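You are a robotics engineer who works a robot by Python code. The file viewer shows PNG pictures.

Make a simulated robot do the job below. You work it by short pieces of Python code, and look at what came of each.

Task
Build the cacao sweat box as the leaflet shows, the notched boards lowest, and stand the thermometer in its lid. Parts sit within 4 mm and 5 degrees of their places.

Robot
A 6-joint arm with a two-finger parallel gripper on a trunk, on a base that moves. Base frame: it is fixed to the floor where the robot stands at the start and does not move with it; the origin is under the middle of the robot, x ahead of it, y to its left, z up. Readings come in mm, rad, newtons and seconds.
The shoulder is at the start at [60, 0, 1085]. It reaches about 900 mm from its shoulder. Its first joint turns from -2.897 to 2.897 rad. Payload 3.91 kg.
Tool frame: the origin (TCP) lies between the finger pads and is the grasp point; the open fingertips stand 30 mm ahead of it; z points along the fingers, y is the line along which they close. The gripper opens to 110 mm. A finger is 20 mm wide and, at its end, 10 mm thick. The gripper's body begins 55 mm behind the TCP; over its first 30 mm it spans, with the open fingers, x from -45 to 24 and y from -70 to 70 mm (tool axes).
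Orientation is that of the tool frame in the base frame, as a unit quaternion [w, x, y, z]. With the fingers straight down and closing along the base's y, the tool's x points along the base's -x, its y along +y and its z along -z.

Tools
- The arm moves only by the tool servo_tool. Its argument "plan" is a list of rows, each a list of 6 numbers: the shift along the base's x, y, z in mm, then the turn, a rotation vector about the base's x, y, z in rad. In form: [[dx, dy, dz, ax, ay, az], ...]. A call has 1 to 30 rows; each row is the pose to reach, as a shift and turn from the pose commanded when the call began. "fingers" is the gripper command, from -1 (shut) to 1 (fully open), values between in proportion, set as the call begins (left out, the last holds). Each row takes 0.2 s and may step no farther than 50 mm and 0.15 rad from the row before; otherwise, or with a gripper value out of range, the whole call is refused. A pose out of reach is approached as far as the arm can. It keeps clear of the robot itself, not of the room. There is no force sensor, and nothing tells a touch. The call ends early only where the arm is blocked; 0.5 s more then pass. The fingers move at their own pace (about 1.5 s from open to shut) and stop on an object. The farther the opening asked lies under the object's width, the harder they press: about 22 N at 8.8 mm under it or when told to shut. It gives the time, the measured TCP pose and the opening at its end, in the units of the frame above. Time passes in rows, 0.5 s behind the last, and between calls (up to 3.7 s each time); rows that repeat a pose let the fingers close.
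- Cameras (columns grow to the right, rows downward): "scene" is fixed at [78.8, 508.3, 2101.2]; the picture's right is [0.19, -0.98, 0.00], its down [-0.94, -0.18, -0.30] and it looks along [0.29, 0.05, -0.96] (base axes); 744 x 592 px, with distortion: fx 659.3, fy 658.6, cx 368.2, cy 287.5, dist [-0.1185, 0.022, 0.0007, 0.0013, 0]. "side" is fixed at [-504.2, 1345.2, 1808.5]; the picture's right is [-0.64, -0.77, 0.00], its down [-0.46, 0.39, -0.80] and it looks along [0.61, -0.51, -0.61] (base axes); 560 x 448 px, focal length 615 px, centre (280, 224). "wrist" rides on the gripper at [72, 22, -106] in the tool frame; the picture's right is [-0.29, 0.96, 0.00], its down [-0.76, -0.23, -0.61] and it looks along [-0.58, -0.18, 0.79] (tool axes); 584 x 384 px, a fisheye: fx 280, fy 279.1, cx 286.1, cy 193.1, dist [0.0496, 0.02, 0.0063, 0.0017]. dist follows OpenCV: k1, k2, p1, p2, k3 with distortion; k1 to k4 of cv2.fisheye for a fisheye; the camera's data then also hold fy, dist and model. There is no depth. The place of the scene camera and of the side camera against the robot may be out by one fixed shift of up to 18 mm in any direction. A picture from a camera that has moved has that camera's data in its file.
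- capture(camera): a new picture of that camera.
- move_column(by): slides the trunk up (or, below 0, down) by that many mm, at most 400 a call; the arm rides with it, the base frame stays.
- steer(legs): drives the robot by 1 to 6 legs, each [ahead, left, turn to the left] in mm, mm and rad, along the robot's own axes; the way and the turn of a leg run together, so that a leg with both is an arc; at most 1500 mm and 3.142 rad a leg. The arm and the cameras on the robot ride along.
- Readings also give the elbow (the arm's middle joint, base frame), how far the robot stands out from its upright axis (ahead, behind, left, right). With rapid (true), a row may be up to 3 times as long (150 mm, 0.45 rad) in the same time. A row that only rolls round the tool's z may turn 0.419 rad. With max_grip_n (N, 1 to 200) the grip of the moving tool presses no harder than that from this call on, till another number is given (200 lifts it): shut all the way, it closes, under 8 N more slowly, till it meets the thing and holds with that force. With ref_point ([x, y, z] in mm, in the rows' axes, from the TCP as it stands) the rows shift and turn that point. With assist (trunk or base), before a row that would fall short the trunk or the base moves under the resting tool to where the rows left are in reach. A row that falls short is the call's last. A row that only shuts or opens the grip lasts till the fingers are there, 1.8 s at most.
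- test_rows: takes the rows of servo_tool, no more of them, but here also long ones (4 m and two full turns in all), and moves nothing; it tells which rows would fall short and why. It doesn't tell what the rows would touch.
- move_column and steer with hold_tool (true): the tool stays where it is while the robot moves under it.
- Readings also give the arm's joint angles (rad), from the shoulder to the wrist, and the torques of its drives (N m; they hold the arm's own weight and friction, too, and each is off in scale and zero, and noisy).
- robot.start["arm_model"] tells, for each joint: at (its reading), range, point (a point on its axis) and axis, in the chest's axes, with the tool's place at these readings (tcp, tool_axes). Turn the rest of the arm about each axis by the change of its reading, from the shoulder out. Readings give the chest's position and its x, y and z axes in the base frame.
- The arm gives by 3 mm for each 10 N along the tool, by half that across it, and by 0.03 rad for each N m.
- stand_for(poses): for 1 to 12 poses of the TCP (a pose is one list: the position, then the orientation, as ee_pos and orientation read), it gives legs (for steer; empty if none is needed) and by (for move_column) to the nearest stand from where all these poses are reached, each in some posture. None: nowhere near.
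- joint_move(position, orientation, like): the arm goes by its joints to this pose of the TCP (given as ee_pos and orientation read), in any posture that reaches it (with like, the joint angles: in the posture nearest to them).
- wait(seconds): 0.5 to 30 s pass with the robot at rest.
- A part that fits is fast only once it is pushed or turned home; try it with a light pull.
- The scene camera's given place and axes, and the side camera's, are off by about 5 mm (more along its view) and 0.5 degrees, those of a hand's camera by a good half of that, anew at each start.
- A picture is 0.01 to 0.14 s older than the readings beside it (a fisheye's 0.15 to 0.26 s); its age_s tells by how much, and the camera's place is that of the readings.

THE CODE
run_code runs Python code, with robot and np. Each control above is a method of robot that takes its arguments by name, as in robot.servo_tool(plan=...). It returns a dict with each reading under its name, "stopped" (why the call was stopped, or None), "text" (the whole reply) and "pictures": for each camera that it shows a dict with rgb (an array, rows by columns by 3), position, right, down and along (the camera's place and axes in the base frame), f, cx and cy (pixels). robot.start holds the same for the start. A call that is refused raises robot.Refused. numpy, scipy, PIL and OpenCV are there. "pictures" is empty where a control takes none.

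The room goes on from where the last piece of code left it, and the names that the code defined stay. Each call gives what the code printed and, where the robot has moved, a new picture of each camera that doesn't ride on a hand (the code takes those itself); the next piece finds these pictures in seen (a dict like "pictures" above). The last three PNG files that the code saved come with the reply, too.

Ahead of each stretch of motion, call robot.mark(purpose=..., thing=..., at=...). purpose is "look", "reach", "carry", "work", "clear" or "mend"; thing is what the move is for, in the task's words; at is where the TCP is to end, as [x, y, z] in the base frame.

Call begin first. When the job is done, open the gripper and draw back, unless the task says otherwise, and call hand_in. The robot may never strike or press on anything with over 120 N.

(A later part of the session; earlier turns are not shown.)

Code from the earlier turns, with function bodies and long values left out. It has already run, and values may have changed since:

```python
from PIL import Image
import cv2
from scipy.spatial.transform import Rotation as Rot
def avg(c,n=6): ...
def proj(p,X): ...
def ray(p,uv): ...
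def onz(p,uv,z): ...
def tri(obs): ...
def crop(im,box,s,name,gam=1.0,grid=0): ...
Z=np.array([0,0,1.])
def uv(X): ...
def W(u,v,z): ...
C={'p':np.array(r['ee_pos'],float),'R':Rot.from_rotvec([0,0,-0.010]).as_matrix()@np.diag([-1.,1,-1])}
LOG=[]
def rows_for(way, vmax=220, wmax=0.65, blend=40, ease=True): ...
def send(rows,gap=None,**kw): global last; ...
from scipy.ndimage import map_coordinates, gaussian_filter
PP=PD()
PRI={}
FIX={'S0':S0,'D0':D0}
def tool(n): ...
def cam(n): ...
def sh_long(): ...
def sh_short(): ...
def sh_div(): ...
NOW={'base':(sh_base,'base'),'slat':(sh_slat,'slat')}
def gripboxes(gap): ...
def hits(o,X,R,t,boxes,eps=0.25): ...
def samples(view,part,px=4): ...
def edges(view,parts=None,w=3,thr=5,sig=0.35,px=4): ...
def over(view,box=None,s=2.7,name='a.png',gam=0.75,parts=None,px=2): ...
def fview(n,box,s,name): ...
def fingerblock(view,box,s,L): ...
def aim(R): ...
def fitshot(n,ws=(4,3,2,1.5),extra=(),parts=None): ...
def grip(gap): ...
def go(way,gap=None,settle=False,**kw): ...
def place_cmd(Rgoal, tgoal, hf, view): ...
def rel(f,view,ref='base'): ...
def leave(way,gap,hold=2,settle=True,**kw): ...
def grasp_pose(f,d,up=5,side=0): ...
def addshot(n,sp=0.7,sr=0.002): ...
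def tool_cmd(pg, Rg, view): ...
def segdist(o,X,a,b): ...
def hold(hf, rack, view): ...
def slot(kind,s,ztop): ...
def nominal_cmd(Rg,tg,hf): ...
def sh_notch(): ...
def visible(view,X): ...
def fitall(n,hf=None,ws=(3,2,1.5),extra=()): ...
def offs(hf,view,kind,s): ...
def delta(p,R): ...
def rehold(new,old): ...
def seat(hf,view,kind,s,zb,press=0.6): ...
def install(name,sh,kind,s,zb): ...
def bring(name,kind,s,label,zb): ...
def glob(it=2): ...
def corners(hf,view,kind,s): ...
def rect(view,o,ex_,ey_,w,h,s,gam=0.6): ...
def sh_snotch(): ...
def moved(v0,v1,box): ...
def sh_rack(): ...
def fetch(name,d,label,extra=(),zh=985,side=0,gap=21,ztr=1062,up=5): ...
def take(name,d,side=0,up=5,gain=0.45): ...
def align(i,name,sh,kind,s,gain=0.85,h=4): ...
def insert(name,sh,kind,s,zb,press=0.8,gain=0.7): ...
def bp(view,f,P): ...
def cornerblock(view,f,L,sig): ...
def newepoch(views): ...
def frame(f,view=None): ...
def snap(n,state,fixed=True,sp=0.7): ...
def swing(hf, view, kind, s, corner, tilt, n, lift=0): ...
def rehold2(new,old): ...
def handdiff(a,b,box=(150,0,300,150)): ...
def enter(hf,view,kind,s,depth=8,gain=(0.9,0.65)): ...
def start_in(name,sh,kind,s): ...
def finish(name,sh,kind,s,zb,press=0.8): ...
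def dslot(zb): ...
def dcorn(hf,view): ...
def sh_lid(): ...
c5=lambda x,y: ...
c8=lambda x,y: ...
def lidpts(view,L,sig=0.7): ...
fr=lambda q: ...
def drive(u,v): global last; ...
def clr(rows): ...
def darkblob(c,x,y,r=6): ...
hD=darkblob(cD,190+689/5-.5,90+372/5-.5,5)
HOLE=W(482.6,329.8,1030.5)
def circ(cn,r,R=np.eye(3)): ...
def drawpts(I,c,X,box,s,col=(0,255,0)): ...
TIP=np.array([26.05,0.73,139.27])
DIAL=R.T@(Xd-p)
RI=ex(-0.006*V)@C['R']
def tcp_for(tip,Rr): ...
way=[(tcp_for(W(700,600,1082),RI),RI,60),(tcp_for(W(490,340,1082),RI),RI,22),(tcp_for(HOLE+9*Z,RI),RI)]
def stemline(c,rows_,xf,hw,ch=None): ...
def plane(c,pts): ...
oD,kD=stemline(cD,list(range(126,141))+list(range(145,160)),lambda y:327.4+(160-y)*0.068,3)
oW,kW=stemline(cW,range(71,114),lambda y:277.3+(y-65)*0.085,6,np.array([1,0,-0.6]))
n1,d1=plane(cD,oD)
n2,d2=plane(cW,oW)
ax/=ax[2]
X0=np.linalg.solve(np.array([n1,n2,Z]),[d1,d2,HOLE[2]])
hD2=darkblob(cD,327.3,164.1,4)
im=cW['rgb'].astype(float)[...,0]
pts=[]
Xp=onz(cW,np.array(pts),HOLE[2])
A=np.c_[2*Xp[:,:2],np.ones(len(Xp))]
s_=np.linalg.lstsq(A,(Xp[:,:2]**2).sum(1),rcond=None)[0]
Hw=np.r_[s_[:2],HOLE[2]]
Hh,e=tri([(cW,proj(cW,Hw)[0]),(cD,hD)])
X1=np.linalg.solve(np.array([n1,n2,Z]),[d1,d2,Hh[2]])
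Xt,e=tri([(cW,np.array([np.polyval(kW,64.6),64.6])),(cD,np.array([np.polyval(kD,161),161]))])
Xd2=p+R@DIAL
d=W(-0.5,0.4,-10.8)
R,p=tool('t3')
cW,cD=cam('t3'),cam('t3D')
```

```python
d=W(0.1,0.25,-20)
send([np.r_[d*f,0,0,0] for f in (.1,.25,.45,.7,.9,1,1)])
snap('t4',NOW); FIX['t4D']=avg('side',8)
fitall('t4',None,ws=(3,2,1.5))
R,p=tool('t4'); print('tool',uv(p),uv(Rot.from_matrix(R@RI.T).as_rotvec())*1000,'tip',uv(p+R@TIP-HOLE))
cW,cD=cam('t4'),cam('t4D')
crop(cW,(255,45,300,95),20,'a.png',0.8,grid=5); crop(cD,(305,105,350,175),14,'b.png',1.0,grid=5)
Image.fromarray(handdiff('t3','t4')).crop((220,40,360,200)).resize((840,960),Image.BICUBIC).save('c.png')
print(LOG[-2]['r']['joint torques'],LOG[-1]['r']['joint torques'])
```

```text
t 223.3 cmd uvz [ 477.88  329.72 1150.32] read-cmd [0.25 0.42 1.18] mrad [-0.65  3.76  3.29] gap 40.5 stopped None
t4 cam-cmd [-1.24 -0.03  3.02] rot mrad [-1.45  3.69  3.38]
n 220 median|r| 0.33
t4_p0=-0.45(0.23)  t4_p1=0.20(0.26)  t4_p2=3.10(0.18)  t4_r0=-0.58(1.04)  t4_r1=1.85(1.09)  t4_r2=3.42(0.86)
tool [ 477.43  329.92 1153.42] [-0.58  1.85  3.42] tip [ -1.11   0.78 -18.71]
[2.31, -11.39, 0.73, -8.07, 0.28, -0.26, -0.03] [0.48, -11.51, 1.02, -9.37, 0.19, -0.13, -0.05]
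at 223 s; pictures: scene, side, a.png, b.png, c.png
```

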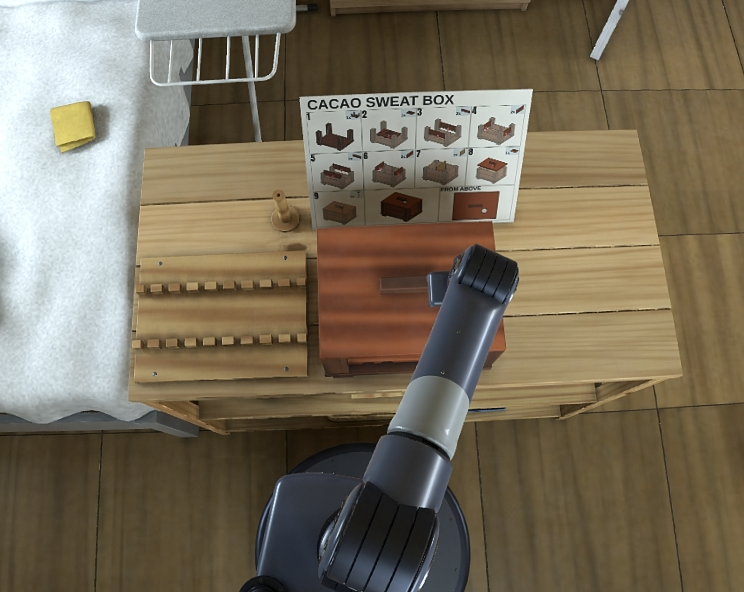

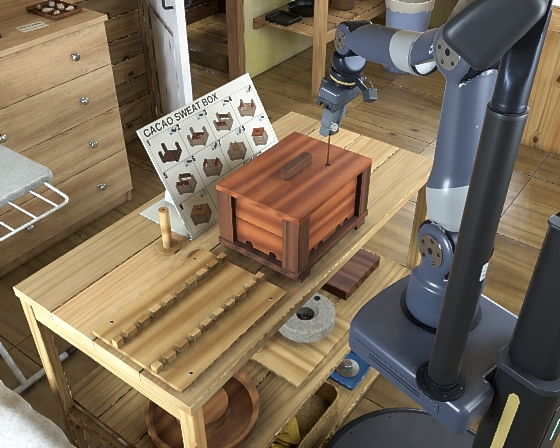

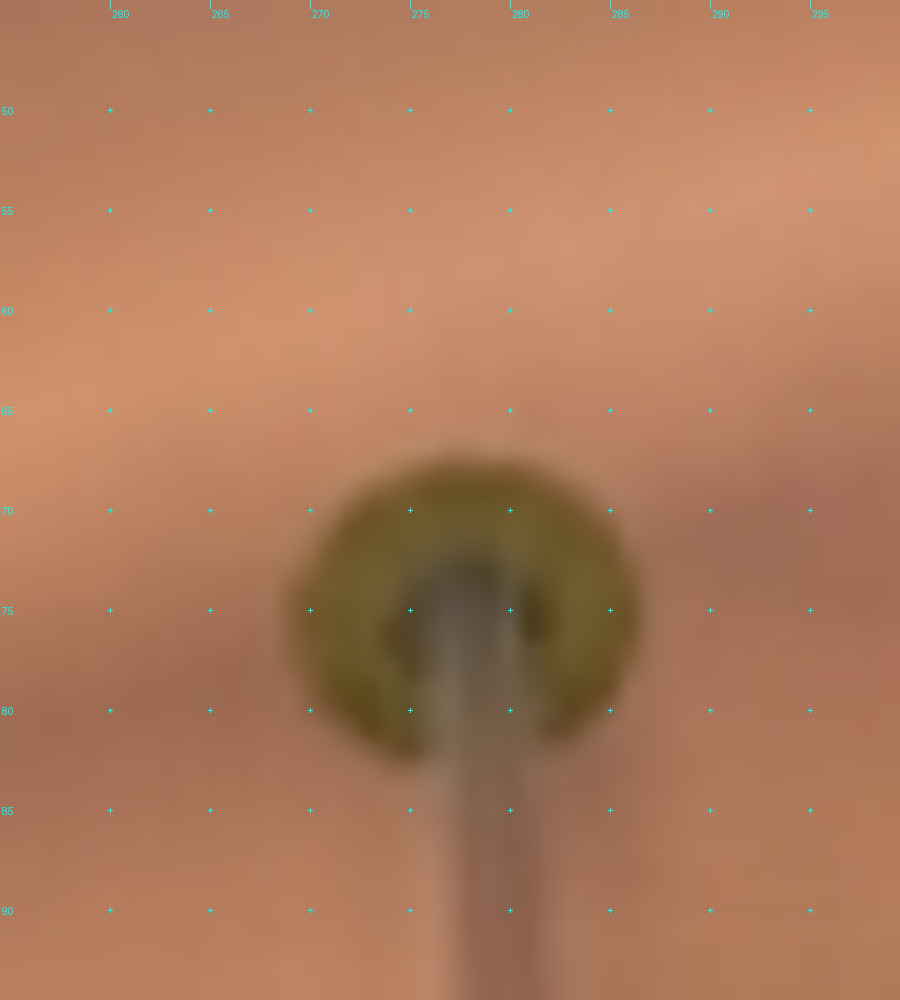

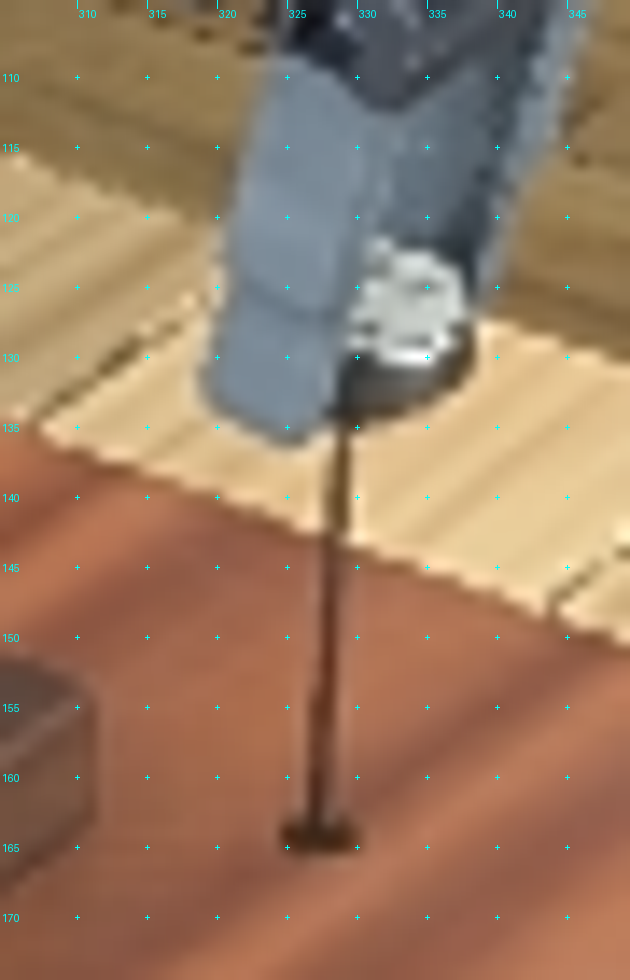

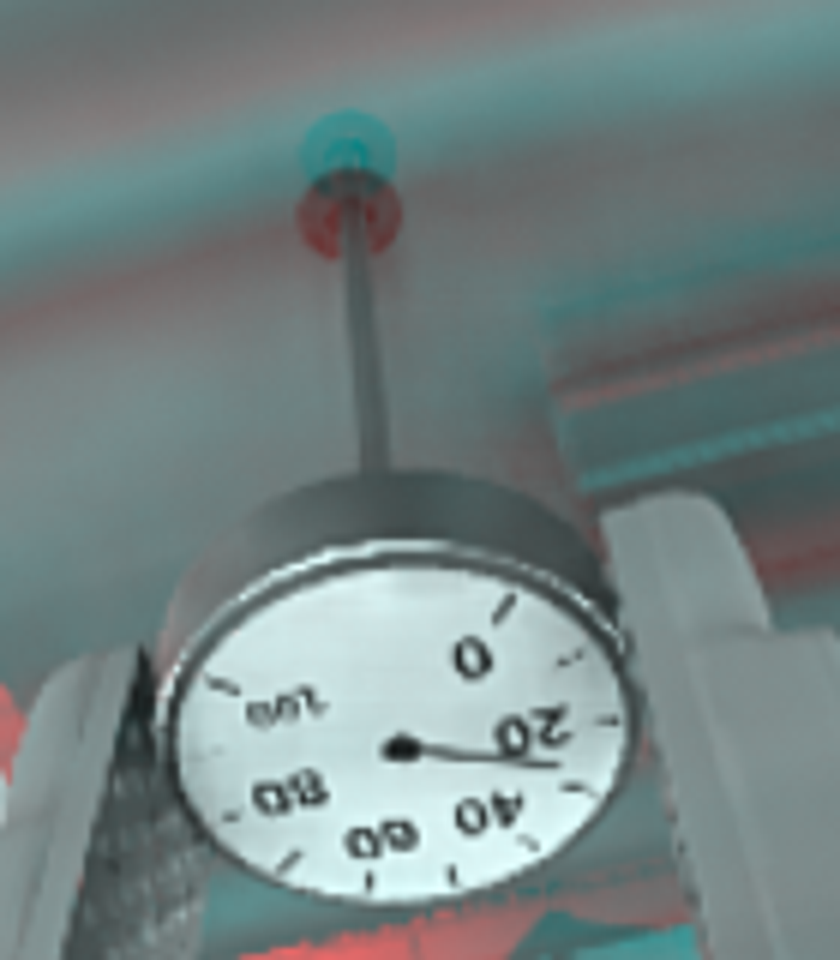

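```python
d=W(0.5,0.0,-88.3)
go([(C['p']+d*0.85,C['R'],5),(C['p']+d,C['R'])],settle=True,vmax=85)
snap('t5',NOW); FIX['t5D']=avg('side',8)
fitall('t5',None,ws=(3,2,1.5))
R,p=tool('t5'); print('tool',uv(p),uv(Rot.from_matrix(R@RI.T).as_rotvec())*1000,'dial',uv(p+R@DIAL-HOLE))
cW,cD=cam('t5'),cam('t5D')
over('t5',(0,0,584,300),2.2,'a.png'); crop(cD,(295,115,360,185),14,'b.png',1.0,grid=5)
Image.fromarray(handdiff('t4','t5')).crop((220,80,360,200)).resize((840,720),Image.BICUBIC).save('c.png')
print(LOG[-2]['r']['joint torques'],LOG[-1]['r']['joint torques'])
```

```text
t 225.4 cmd uvz [ 478.38  329.72 1062.02] read-cmd [-0.29 -0.18  6.38] mrad [-3.34 -2.15  3.24] gap 40.5 stopped None
t5 cam-cmd [-2.16 -0.55  7.12] rot mrad [-4.59 -2.97  2.33]
n 167 median|r| 0.51
t5_p0=0.33(0.10)  t5_p1=0.03(0.22)  t5_p2=3.40(0.23)  t5_r0=-3.74(1.58)  t5_r1=-2.41(1.16)  t5_r2=3.54(1.25)
tool [ 478.71  329.75 1065.42] [-3.74 -2.41  3.54] dial [ 0.88 -0.22 18.86]
[0.48, -11.51, 1.02, -9.37, 0.19, -0.13, -0.05] [1.88, -6.78, 0.55, -2.08, -0.02, 0.44, -0.07]
at 225 s; pictures: scene, side, a.png, b.png, c.png
```

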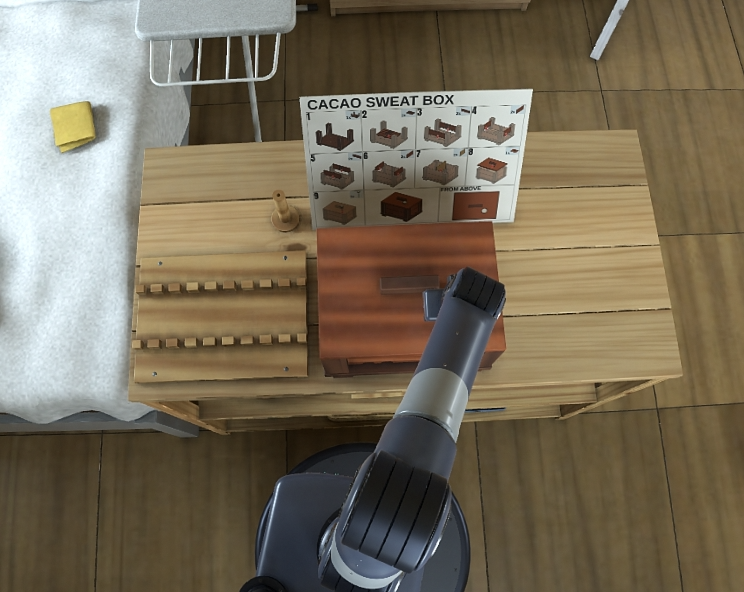

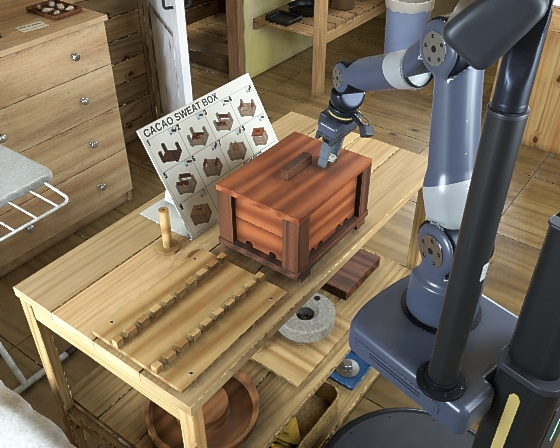

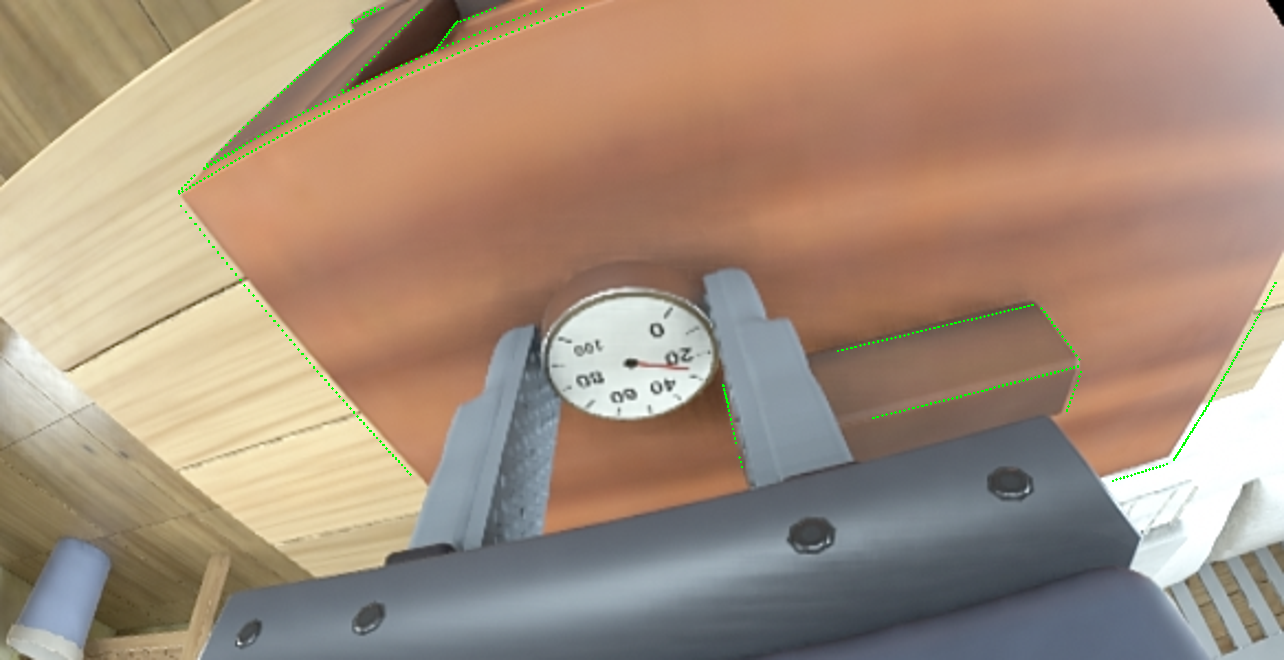

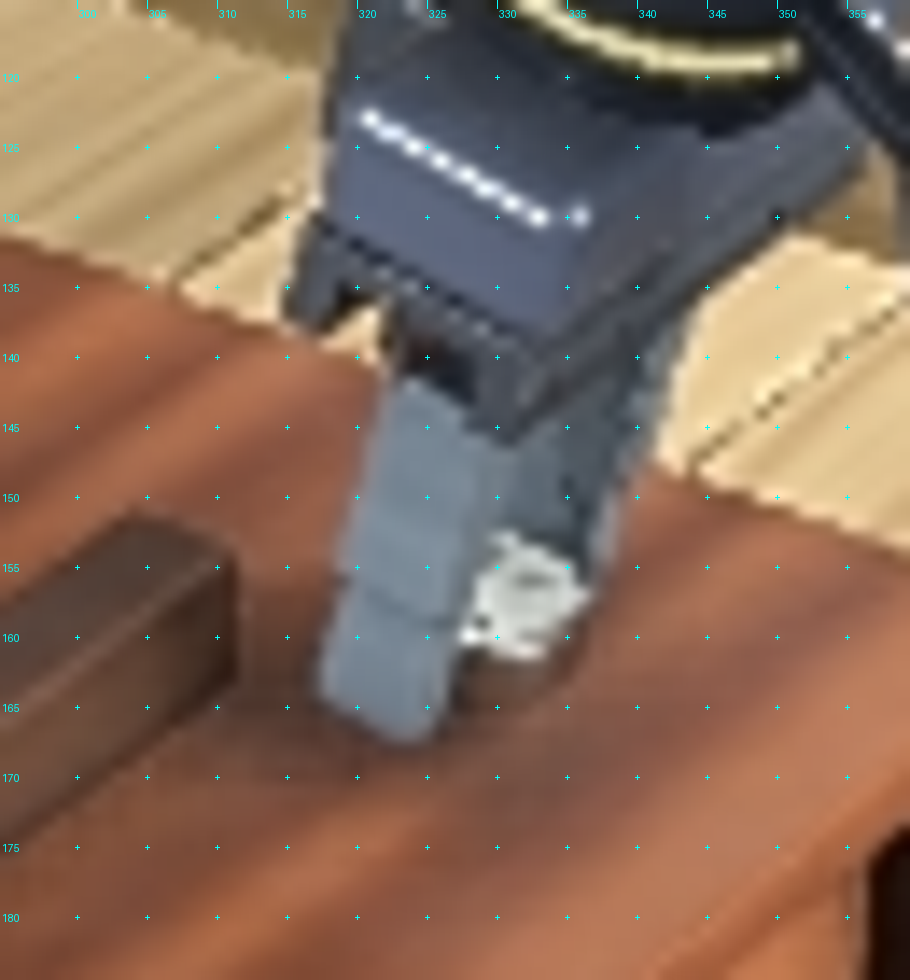

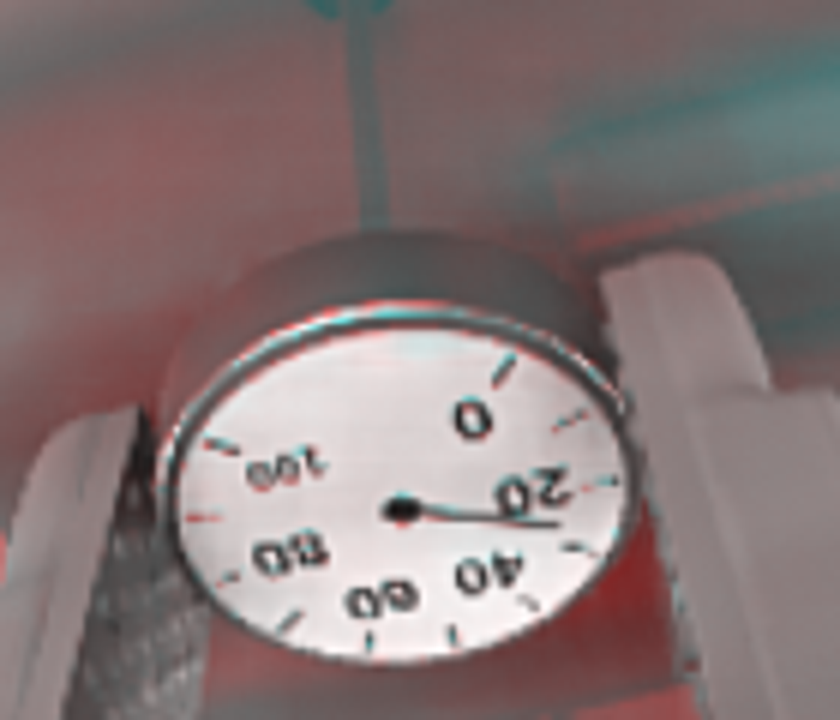

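```python
for n in ('t2','t3','t4','t5'):
    for i in range(3): PRI[n+'_p%d'%i]=(0,4)
    if n=='t5': PP['t5_p2']=6
    fitall(n,None,ws=(4,3,2,1.5))
    R,p=tool(n); print(n,'tool',uv(p),uv(Rot.from_matrix(R@RI.T).as_rotvec())*1000,'dial',uv(p+R@DIAL-HOLE), 'dial px in side',proj(cam(n+'D'),p+R@DIAL))
over('t5',(0,0,584,300),2.2,'a.png')
```

```text
n 208 median|r| 0.28
t2_p0=-1.36(0.28)  t2_p1=0.60(0.31)  t2_p2=2.58(0.23)  t2_r0=-2.11(1.17)  t2_r1=2.67(1.31)  t2_r2=2.60(0.96)
t2 tool [ 476.92  329.67 1183.7 ] [-2.11  2.67  2.6 ] dial [ -0.99  -0.28 137.12] dial px in side [[330.57 112.98]]
n 211 median|r| 0.29
t3_p0=0.05(0.27)  t3_p1=0.12(0.30)  t3_p2=2.22(0.22)  t3_r0=-2.14(1.16)  t3_r1=2.60(1.27)  t3_r2=2.42(0.94)
t3 tool [ 477.83  329.59 1172.54] [-2.14  2.6   2.42] dial [ -0.08  -0.36 125.96] dial px in side [[330.01 117.28]]
n 221 median|r| 0.29
t4_p0=-0.56(0.24)  t4_p1=0.43(0.27)  t4_p2=3.33(0.19)  t4_r0=-1.53(1.07)  t4_r1=2.03(1.12)  t4_r2=2.92(0.87)
t4 tool [ 477.32  330.15 1153.65] [-1.53  2.03  2.92] dial [ -0.58   0.21 107.07] dial px in side [[329.65 124.81]]
n 237 median|r| 0.48
t5_p0=-0.11(0.07)  t5_p1=-0.23(0.19)  t5_p2=5.81(0.13)  t5_r0=-2.20(1.02)  t5_r1=-4.89(1.01)  t5_r2=2.85(0.88)
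t5 tool [ 478.26  329.49 1067.83] [-2.2  -4.89  2.85] dial [ 0.48 -0.47 21.28] dial px in side [[327.65 156.64]]
at 225 s; pictures: a.png
```

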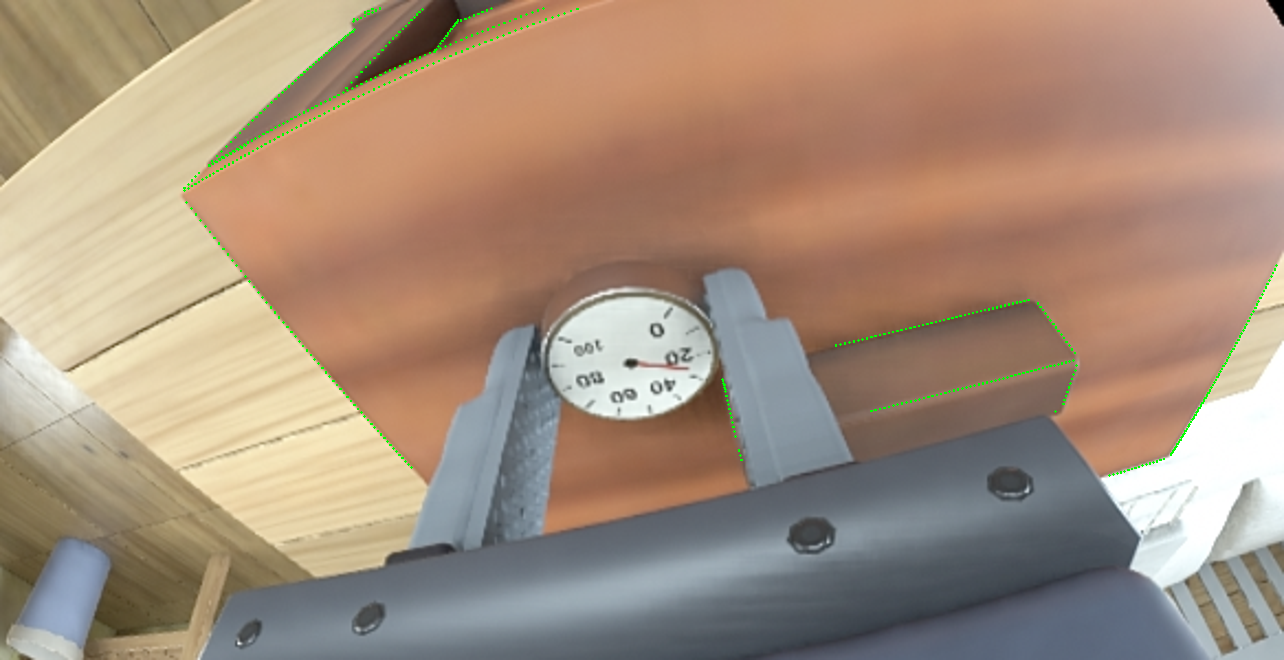

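```python
pE=W(410,470,1180)
way=[(C['p']+[0,0,62],C['R'],30),(pE,C['R'])]
rows=rows_for(way); prev=rows[-2]; end=rows[-1].copy()
rows=np.vstack([[0,0,1.5,0,0,0],[0,0,3,0,0,0],[0,0,4,0,0,0],rows[:-1],end-(end-prev)*0.15,end])
print(robot.test_rows(plan=rows.tolist())['text'])
robot.mark(purpose='clear',thing='thermometer',at=pE.tolist())
send(rows,90)
snap('t6',NOW); FIX['t6D']=avg('side',8); FIX['t6S']=avg('scene',8)
for i in range(3): PRI['t6_p%d'%i]=(0,3)
fitall('t6',None,ws=(4,3,2,1.5),extra=('lid2_',))
print(rel('lid2','t6'))
over('t6',(0,0,584,300),2.2,'a.png')
crop(cam('t6S'),(260,170,540,400),4.2,'b.png',0.85)
crop(cam('t6D'),(190,100,400,290),5,'c.png',0.85)
```

```text
every row is in reach
t 228.8 cmd uvz [ 410.  470. 1180.] read-cmd [-0.45 -0.41  1.  ] mrad [-0.44  3.73  1.32] gap 89.9 stopped None
t6 cam-cmd [-2.08 -0.63  2.74] rot mrad [-0.47  3.85  1.64]
n 885 median|r| 0.47
t6_p0=-0.38(0.32)  t6_p1=0.13(0.33)  t6_p2=1.62(0.28)  t6_r0=-1.06(0.87)  t6_r1=2.88(1.13)  t6_r2=1.12(0.55)
lid2_t0=-0.19(0.19)  lid2_t1=0.40(0.17)  lid2_t2=153.88(0.29)  lid2_a0=2.35(1.60)  lid2_a1=-3.96(1.64)  lid2_a2=2.84(1.16)
(array([ -0.19,   0.4 , 153.88]), array([  -1.26,   -4.96, 1573.63]))
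at 229 s; pictures: scene, side, a.png, b.png, c.png
```

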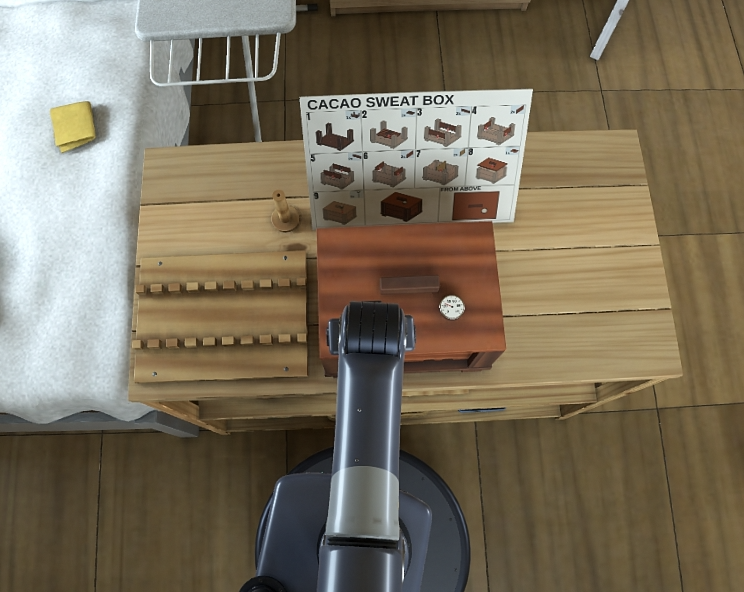

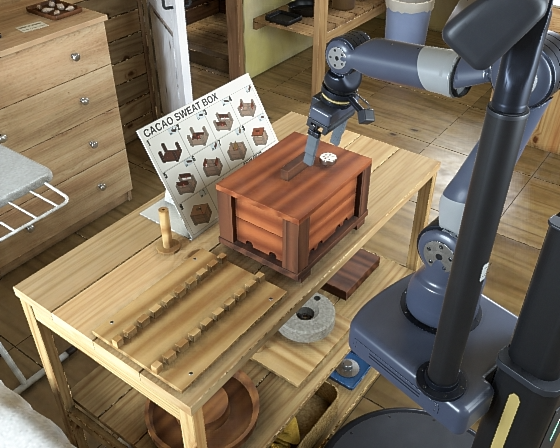

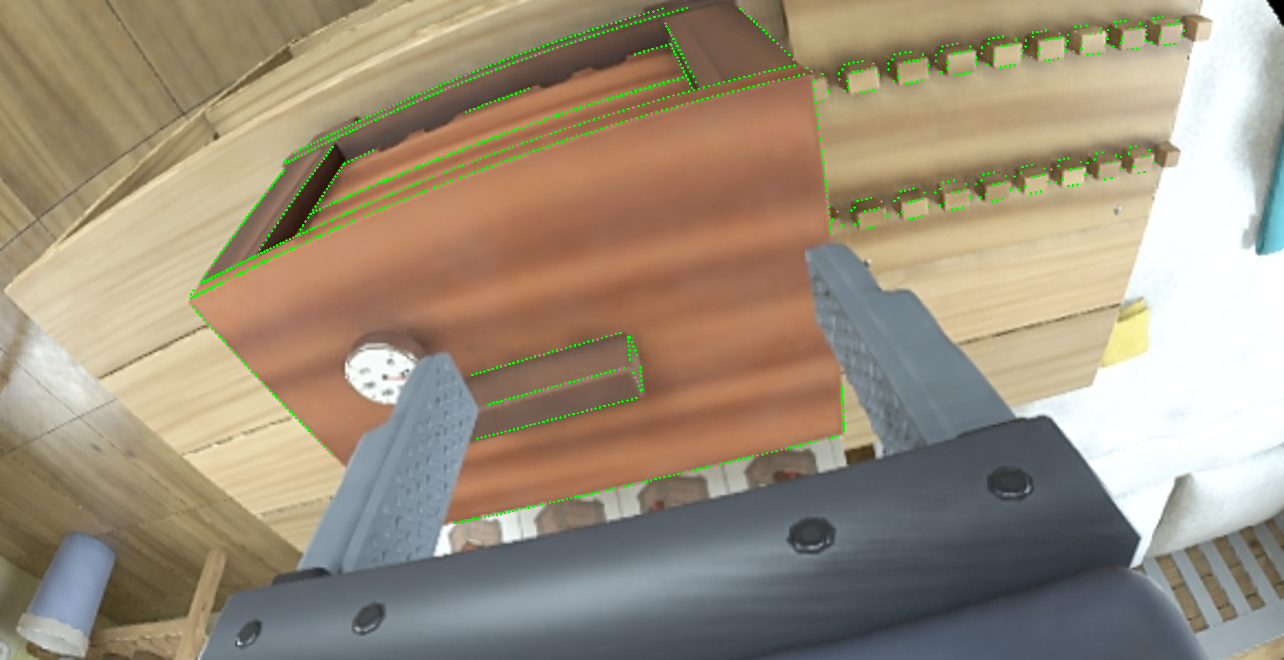

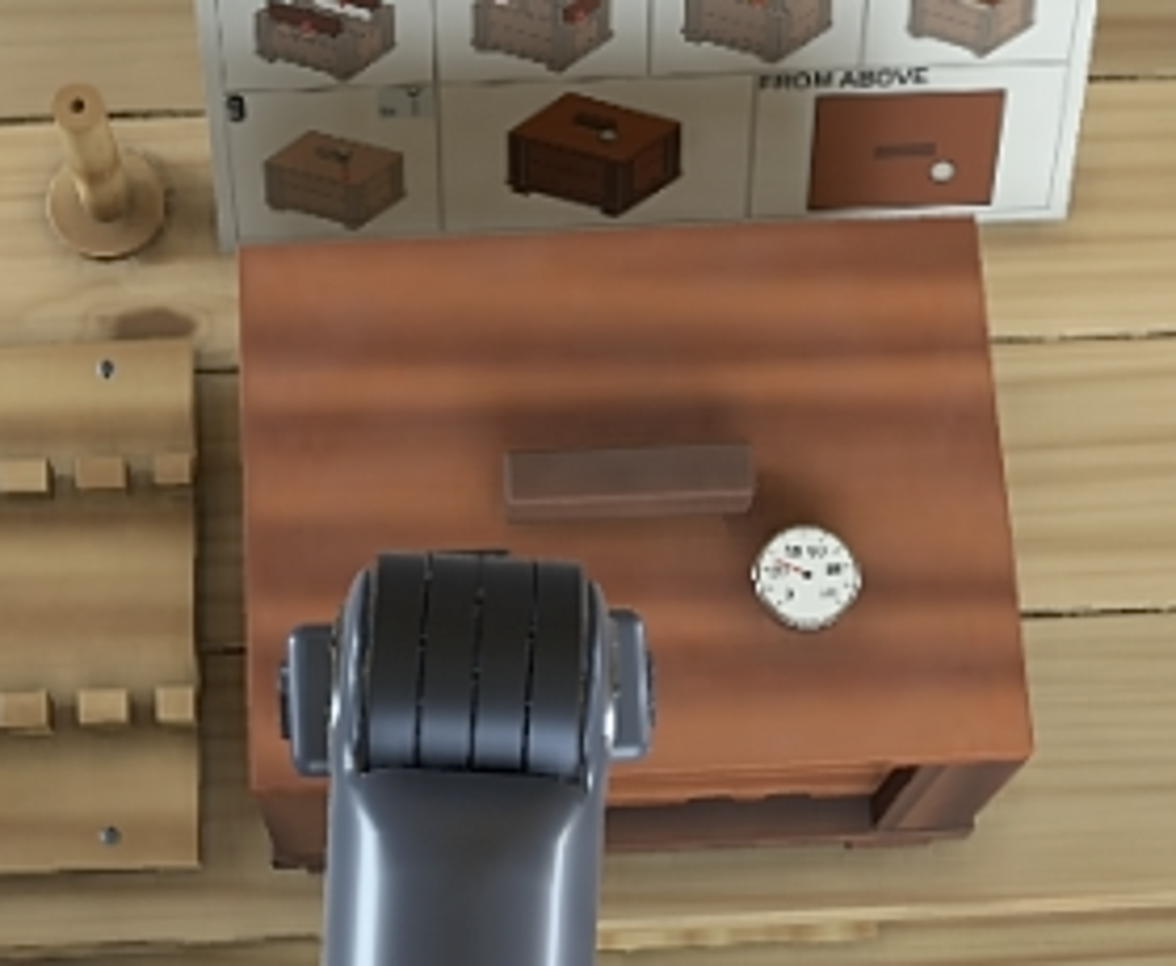

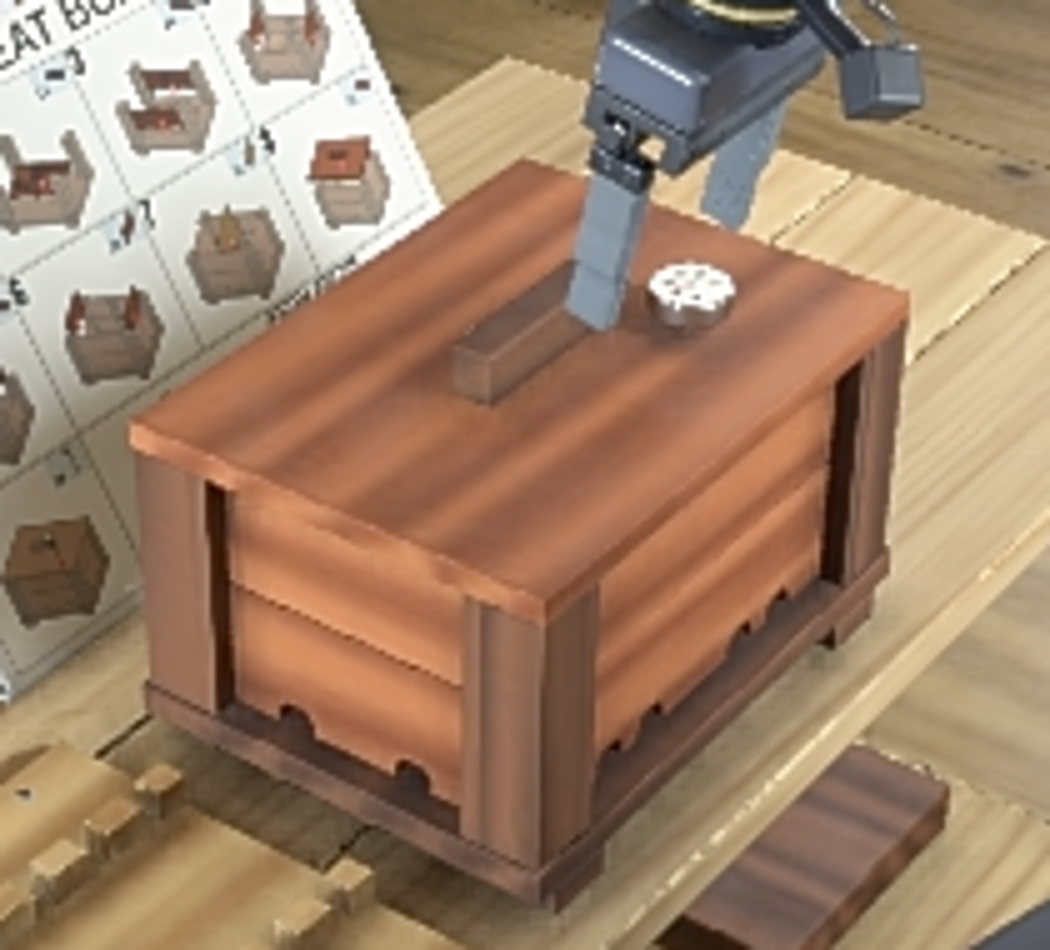

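```python
cS,cD,cW=cam('t6S'),cam('t6D'),cam('t6')
def white(c,x,y,r):
    im=c['rgb'].astype(float).min(2); Y,X=np.mgrid[:im.shape[0],:im.shape[1]]; m=(np.hypot(X-x,Y-y)<r)&(im>150)
    from scipy.ndimage import binary_fill_holes,binary_closing
    m=binary_fill_holes(binary_closing(m,iterations=2)); return np.array([X[m].mean(),Y[m].mean()])
a,b=white(cS,451.7,306.5,16),white(cD,328,157,11); X,e=tri([(cS,a),(cD,b)]); print(a,b,'dial - hole',uv(X-HOLE),e)
print('in holder at start',uv(tri([(cam('q7S'),np.array([276.4,189.9])),(cam('q7D'),np.array([161.3,201.9]))])[0]), 'holder top', uv(tri([(cS,darkblob(cS,278,194.4,3)),(cD,darkblob(cD,162.8,209,3))])[0]))
ims=[]
for k_,cc in (('scene',cS),('side',cD)):
    s0=robot.start['pictures'][k_]['rgb']; f=lambda z:cv2.cvtColor(z,cv2.COLOR_RGB2GRAY).astype(np.float32)
    A_,B_=f(s0),f(cc['rgb']); B_*=np.median(A_/(B_+1e-3))
    Image.fromarray(np.dstack([A_,B_,B_]).clip(0,255).astype(np.uint8)).resize((int(s0.shape[1]*1.6),int(s0.shape[0]*1.6))).save('a.png' if k_=='scene' else 'b.png')
```

```text
[451.65 306.63] [327.97 156.79] dial - hole [-0.08 -0.68 21.04] [array([0.1, 0.1]), array([-0.1, -0. ])]
in holder at start [748.04 631.78 980.33] holder top [747.26 631.21 960.36]
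at 229 s; pictures: a.png, b.png
```

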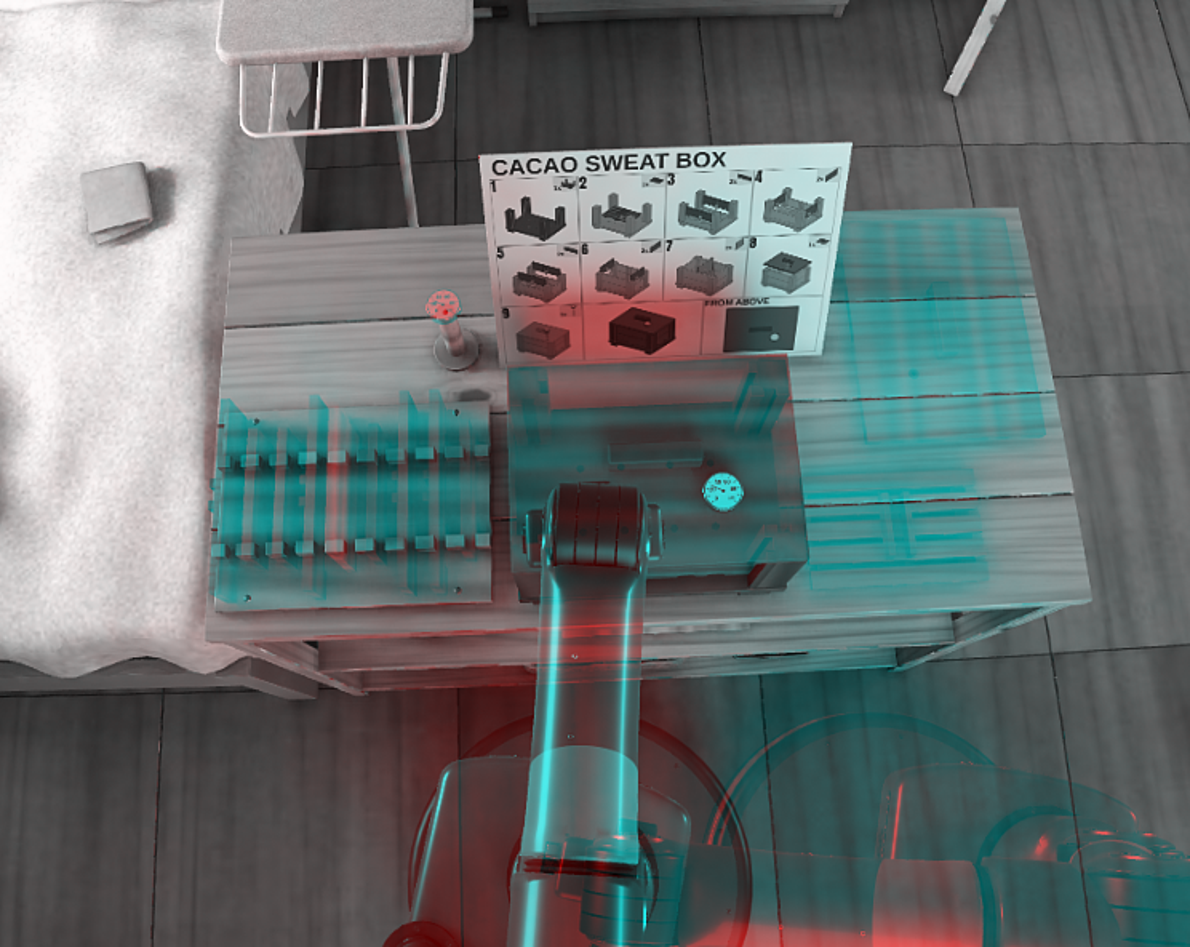

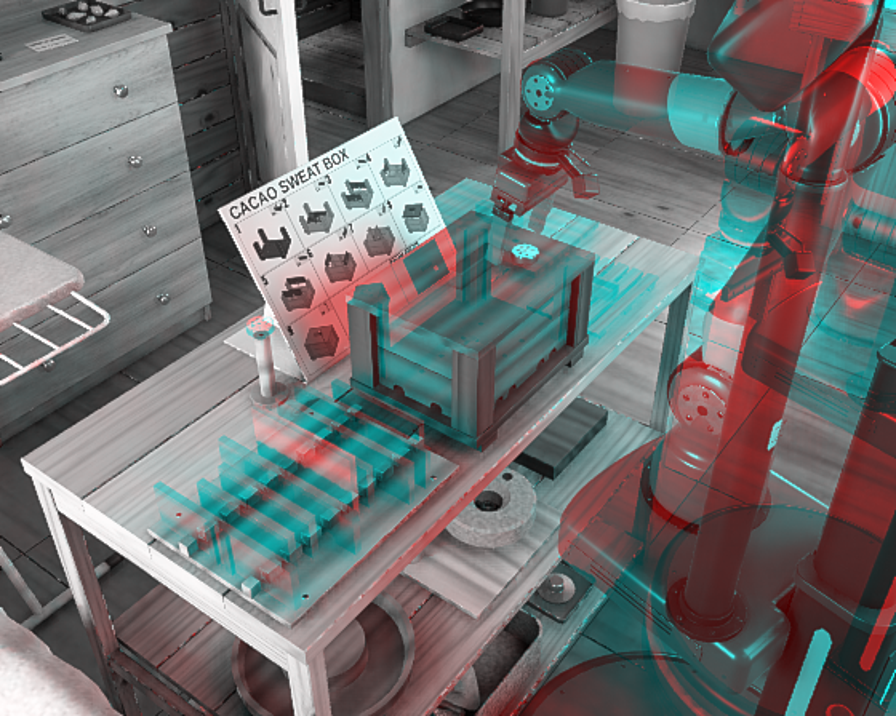

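Request:
hand_in()

```text
Handed in.
```

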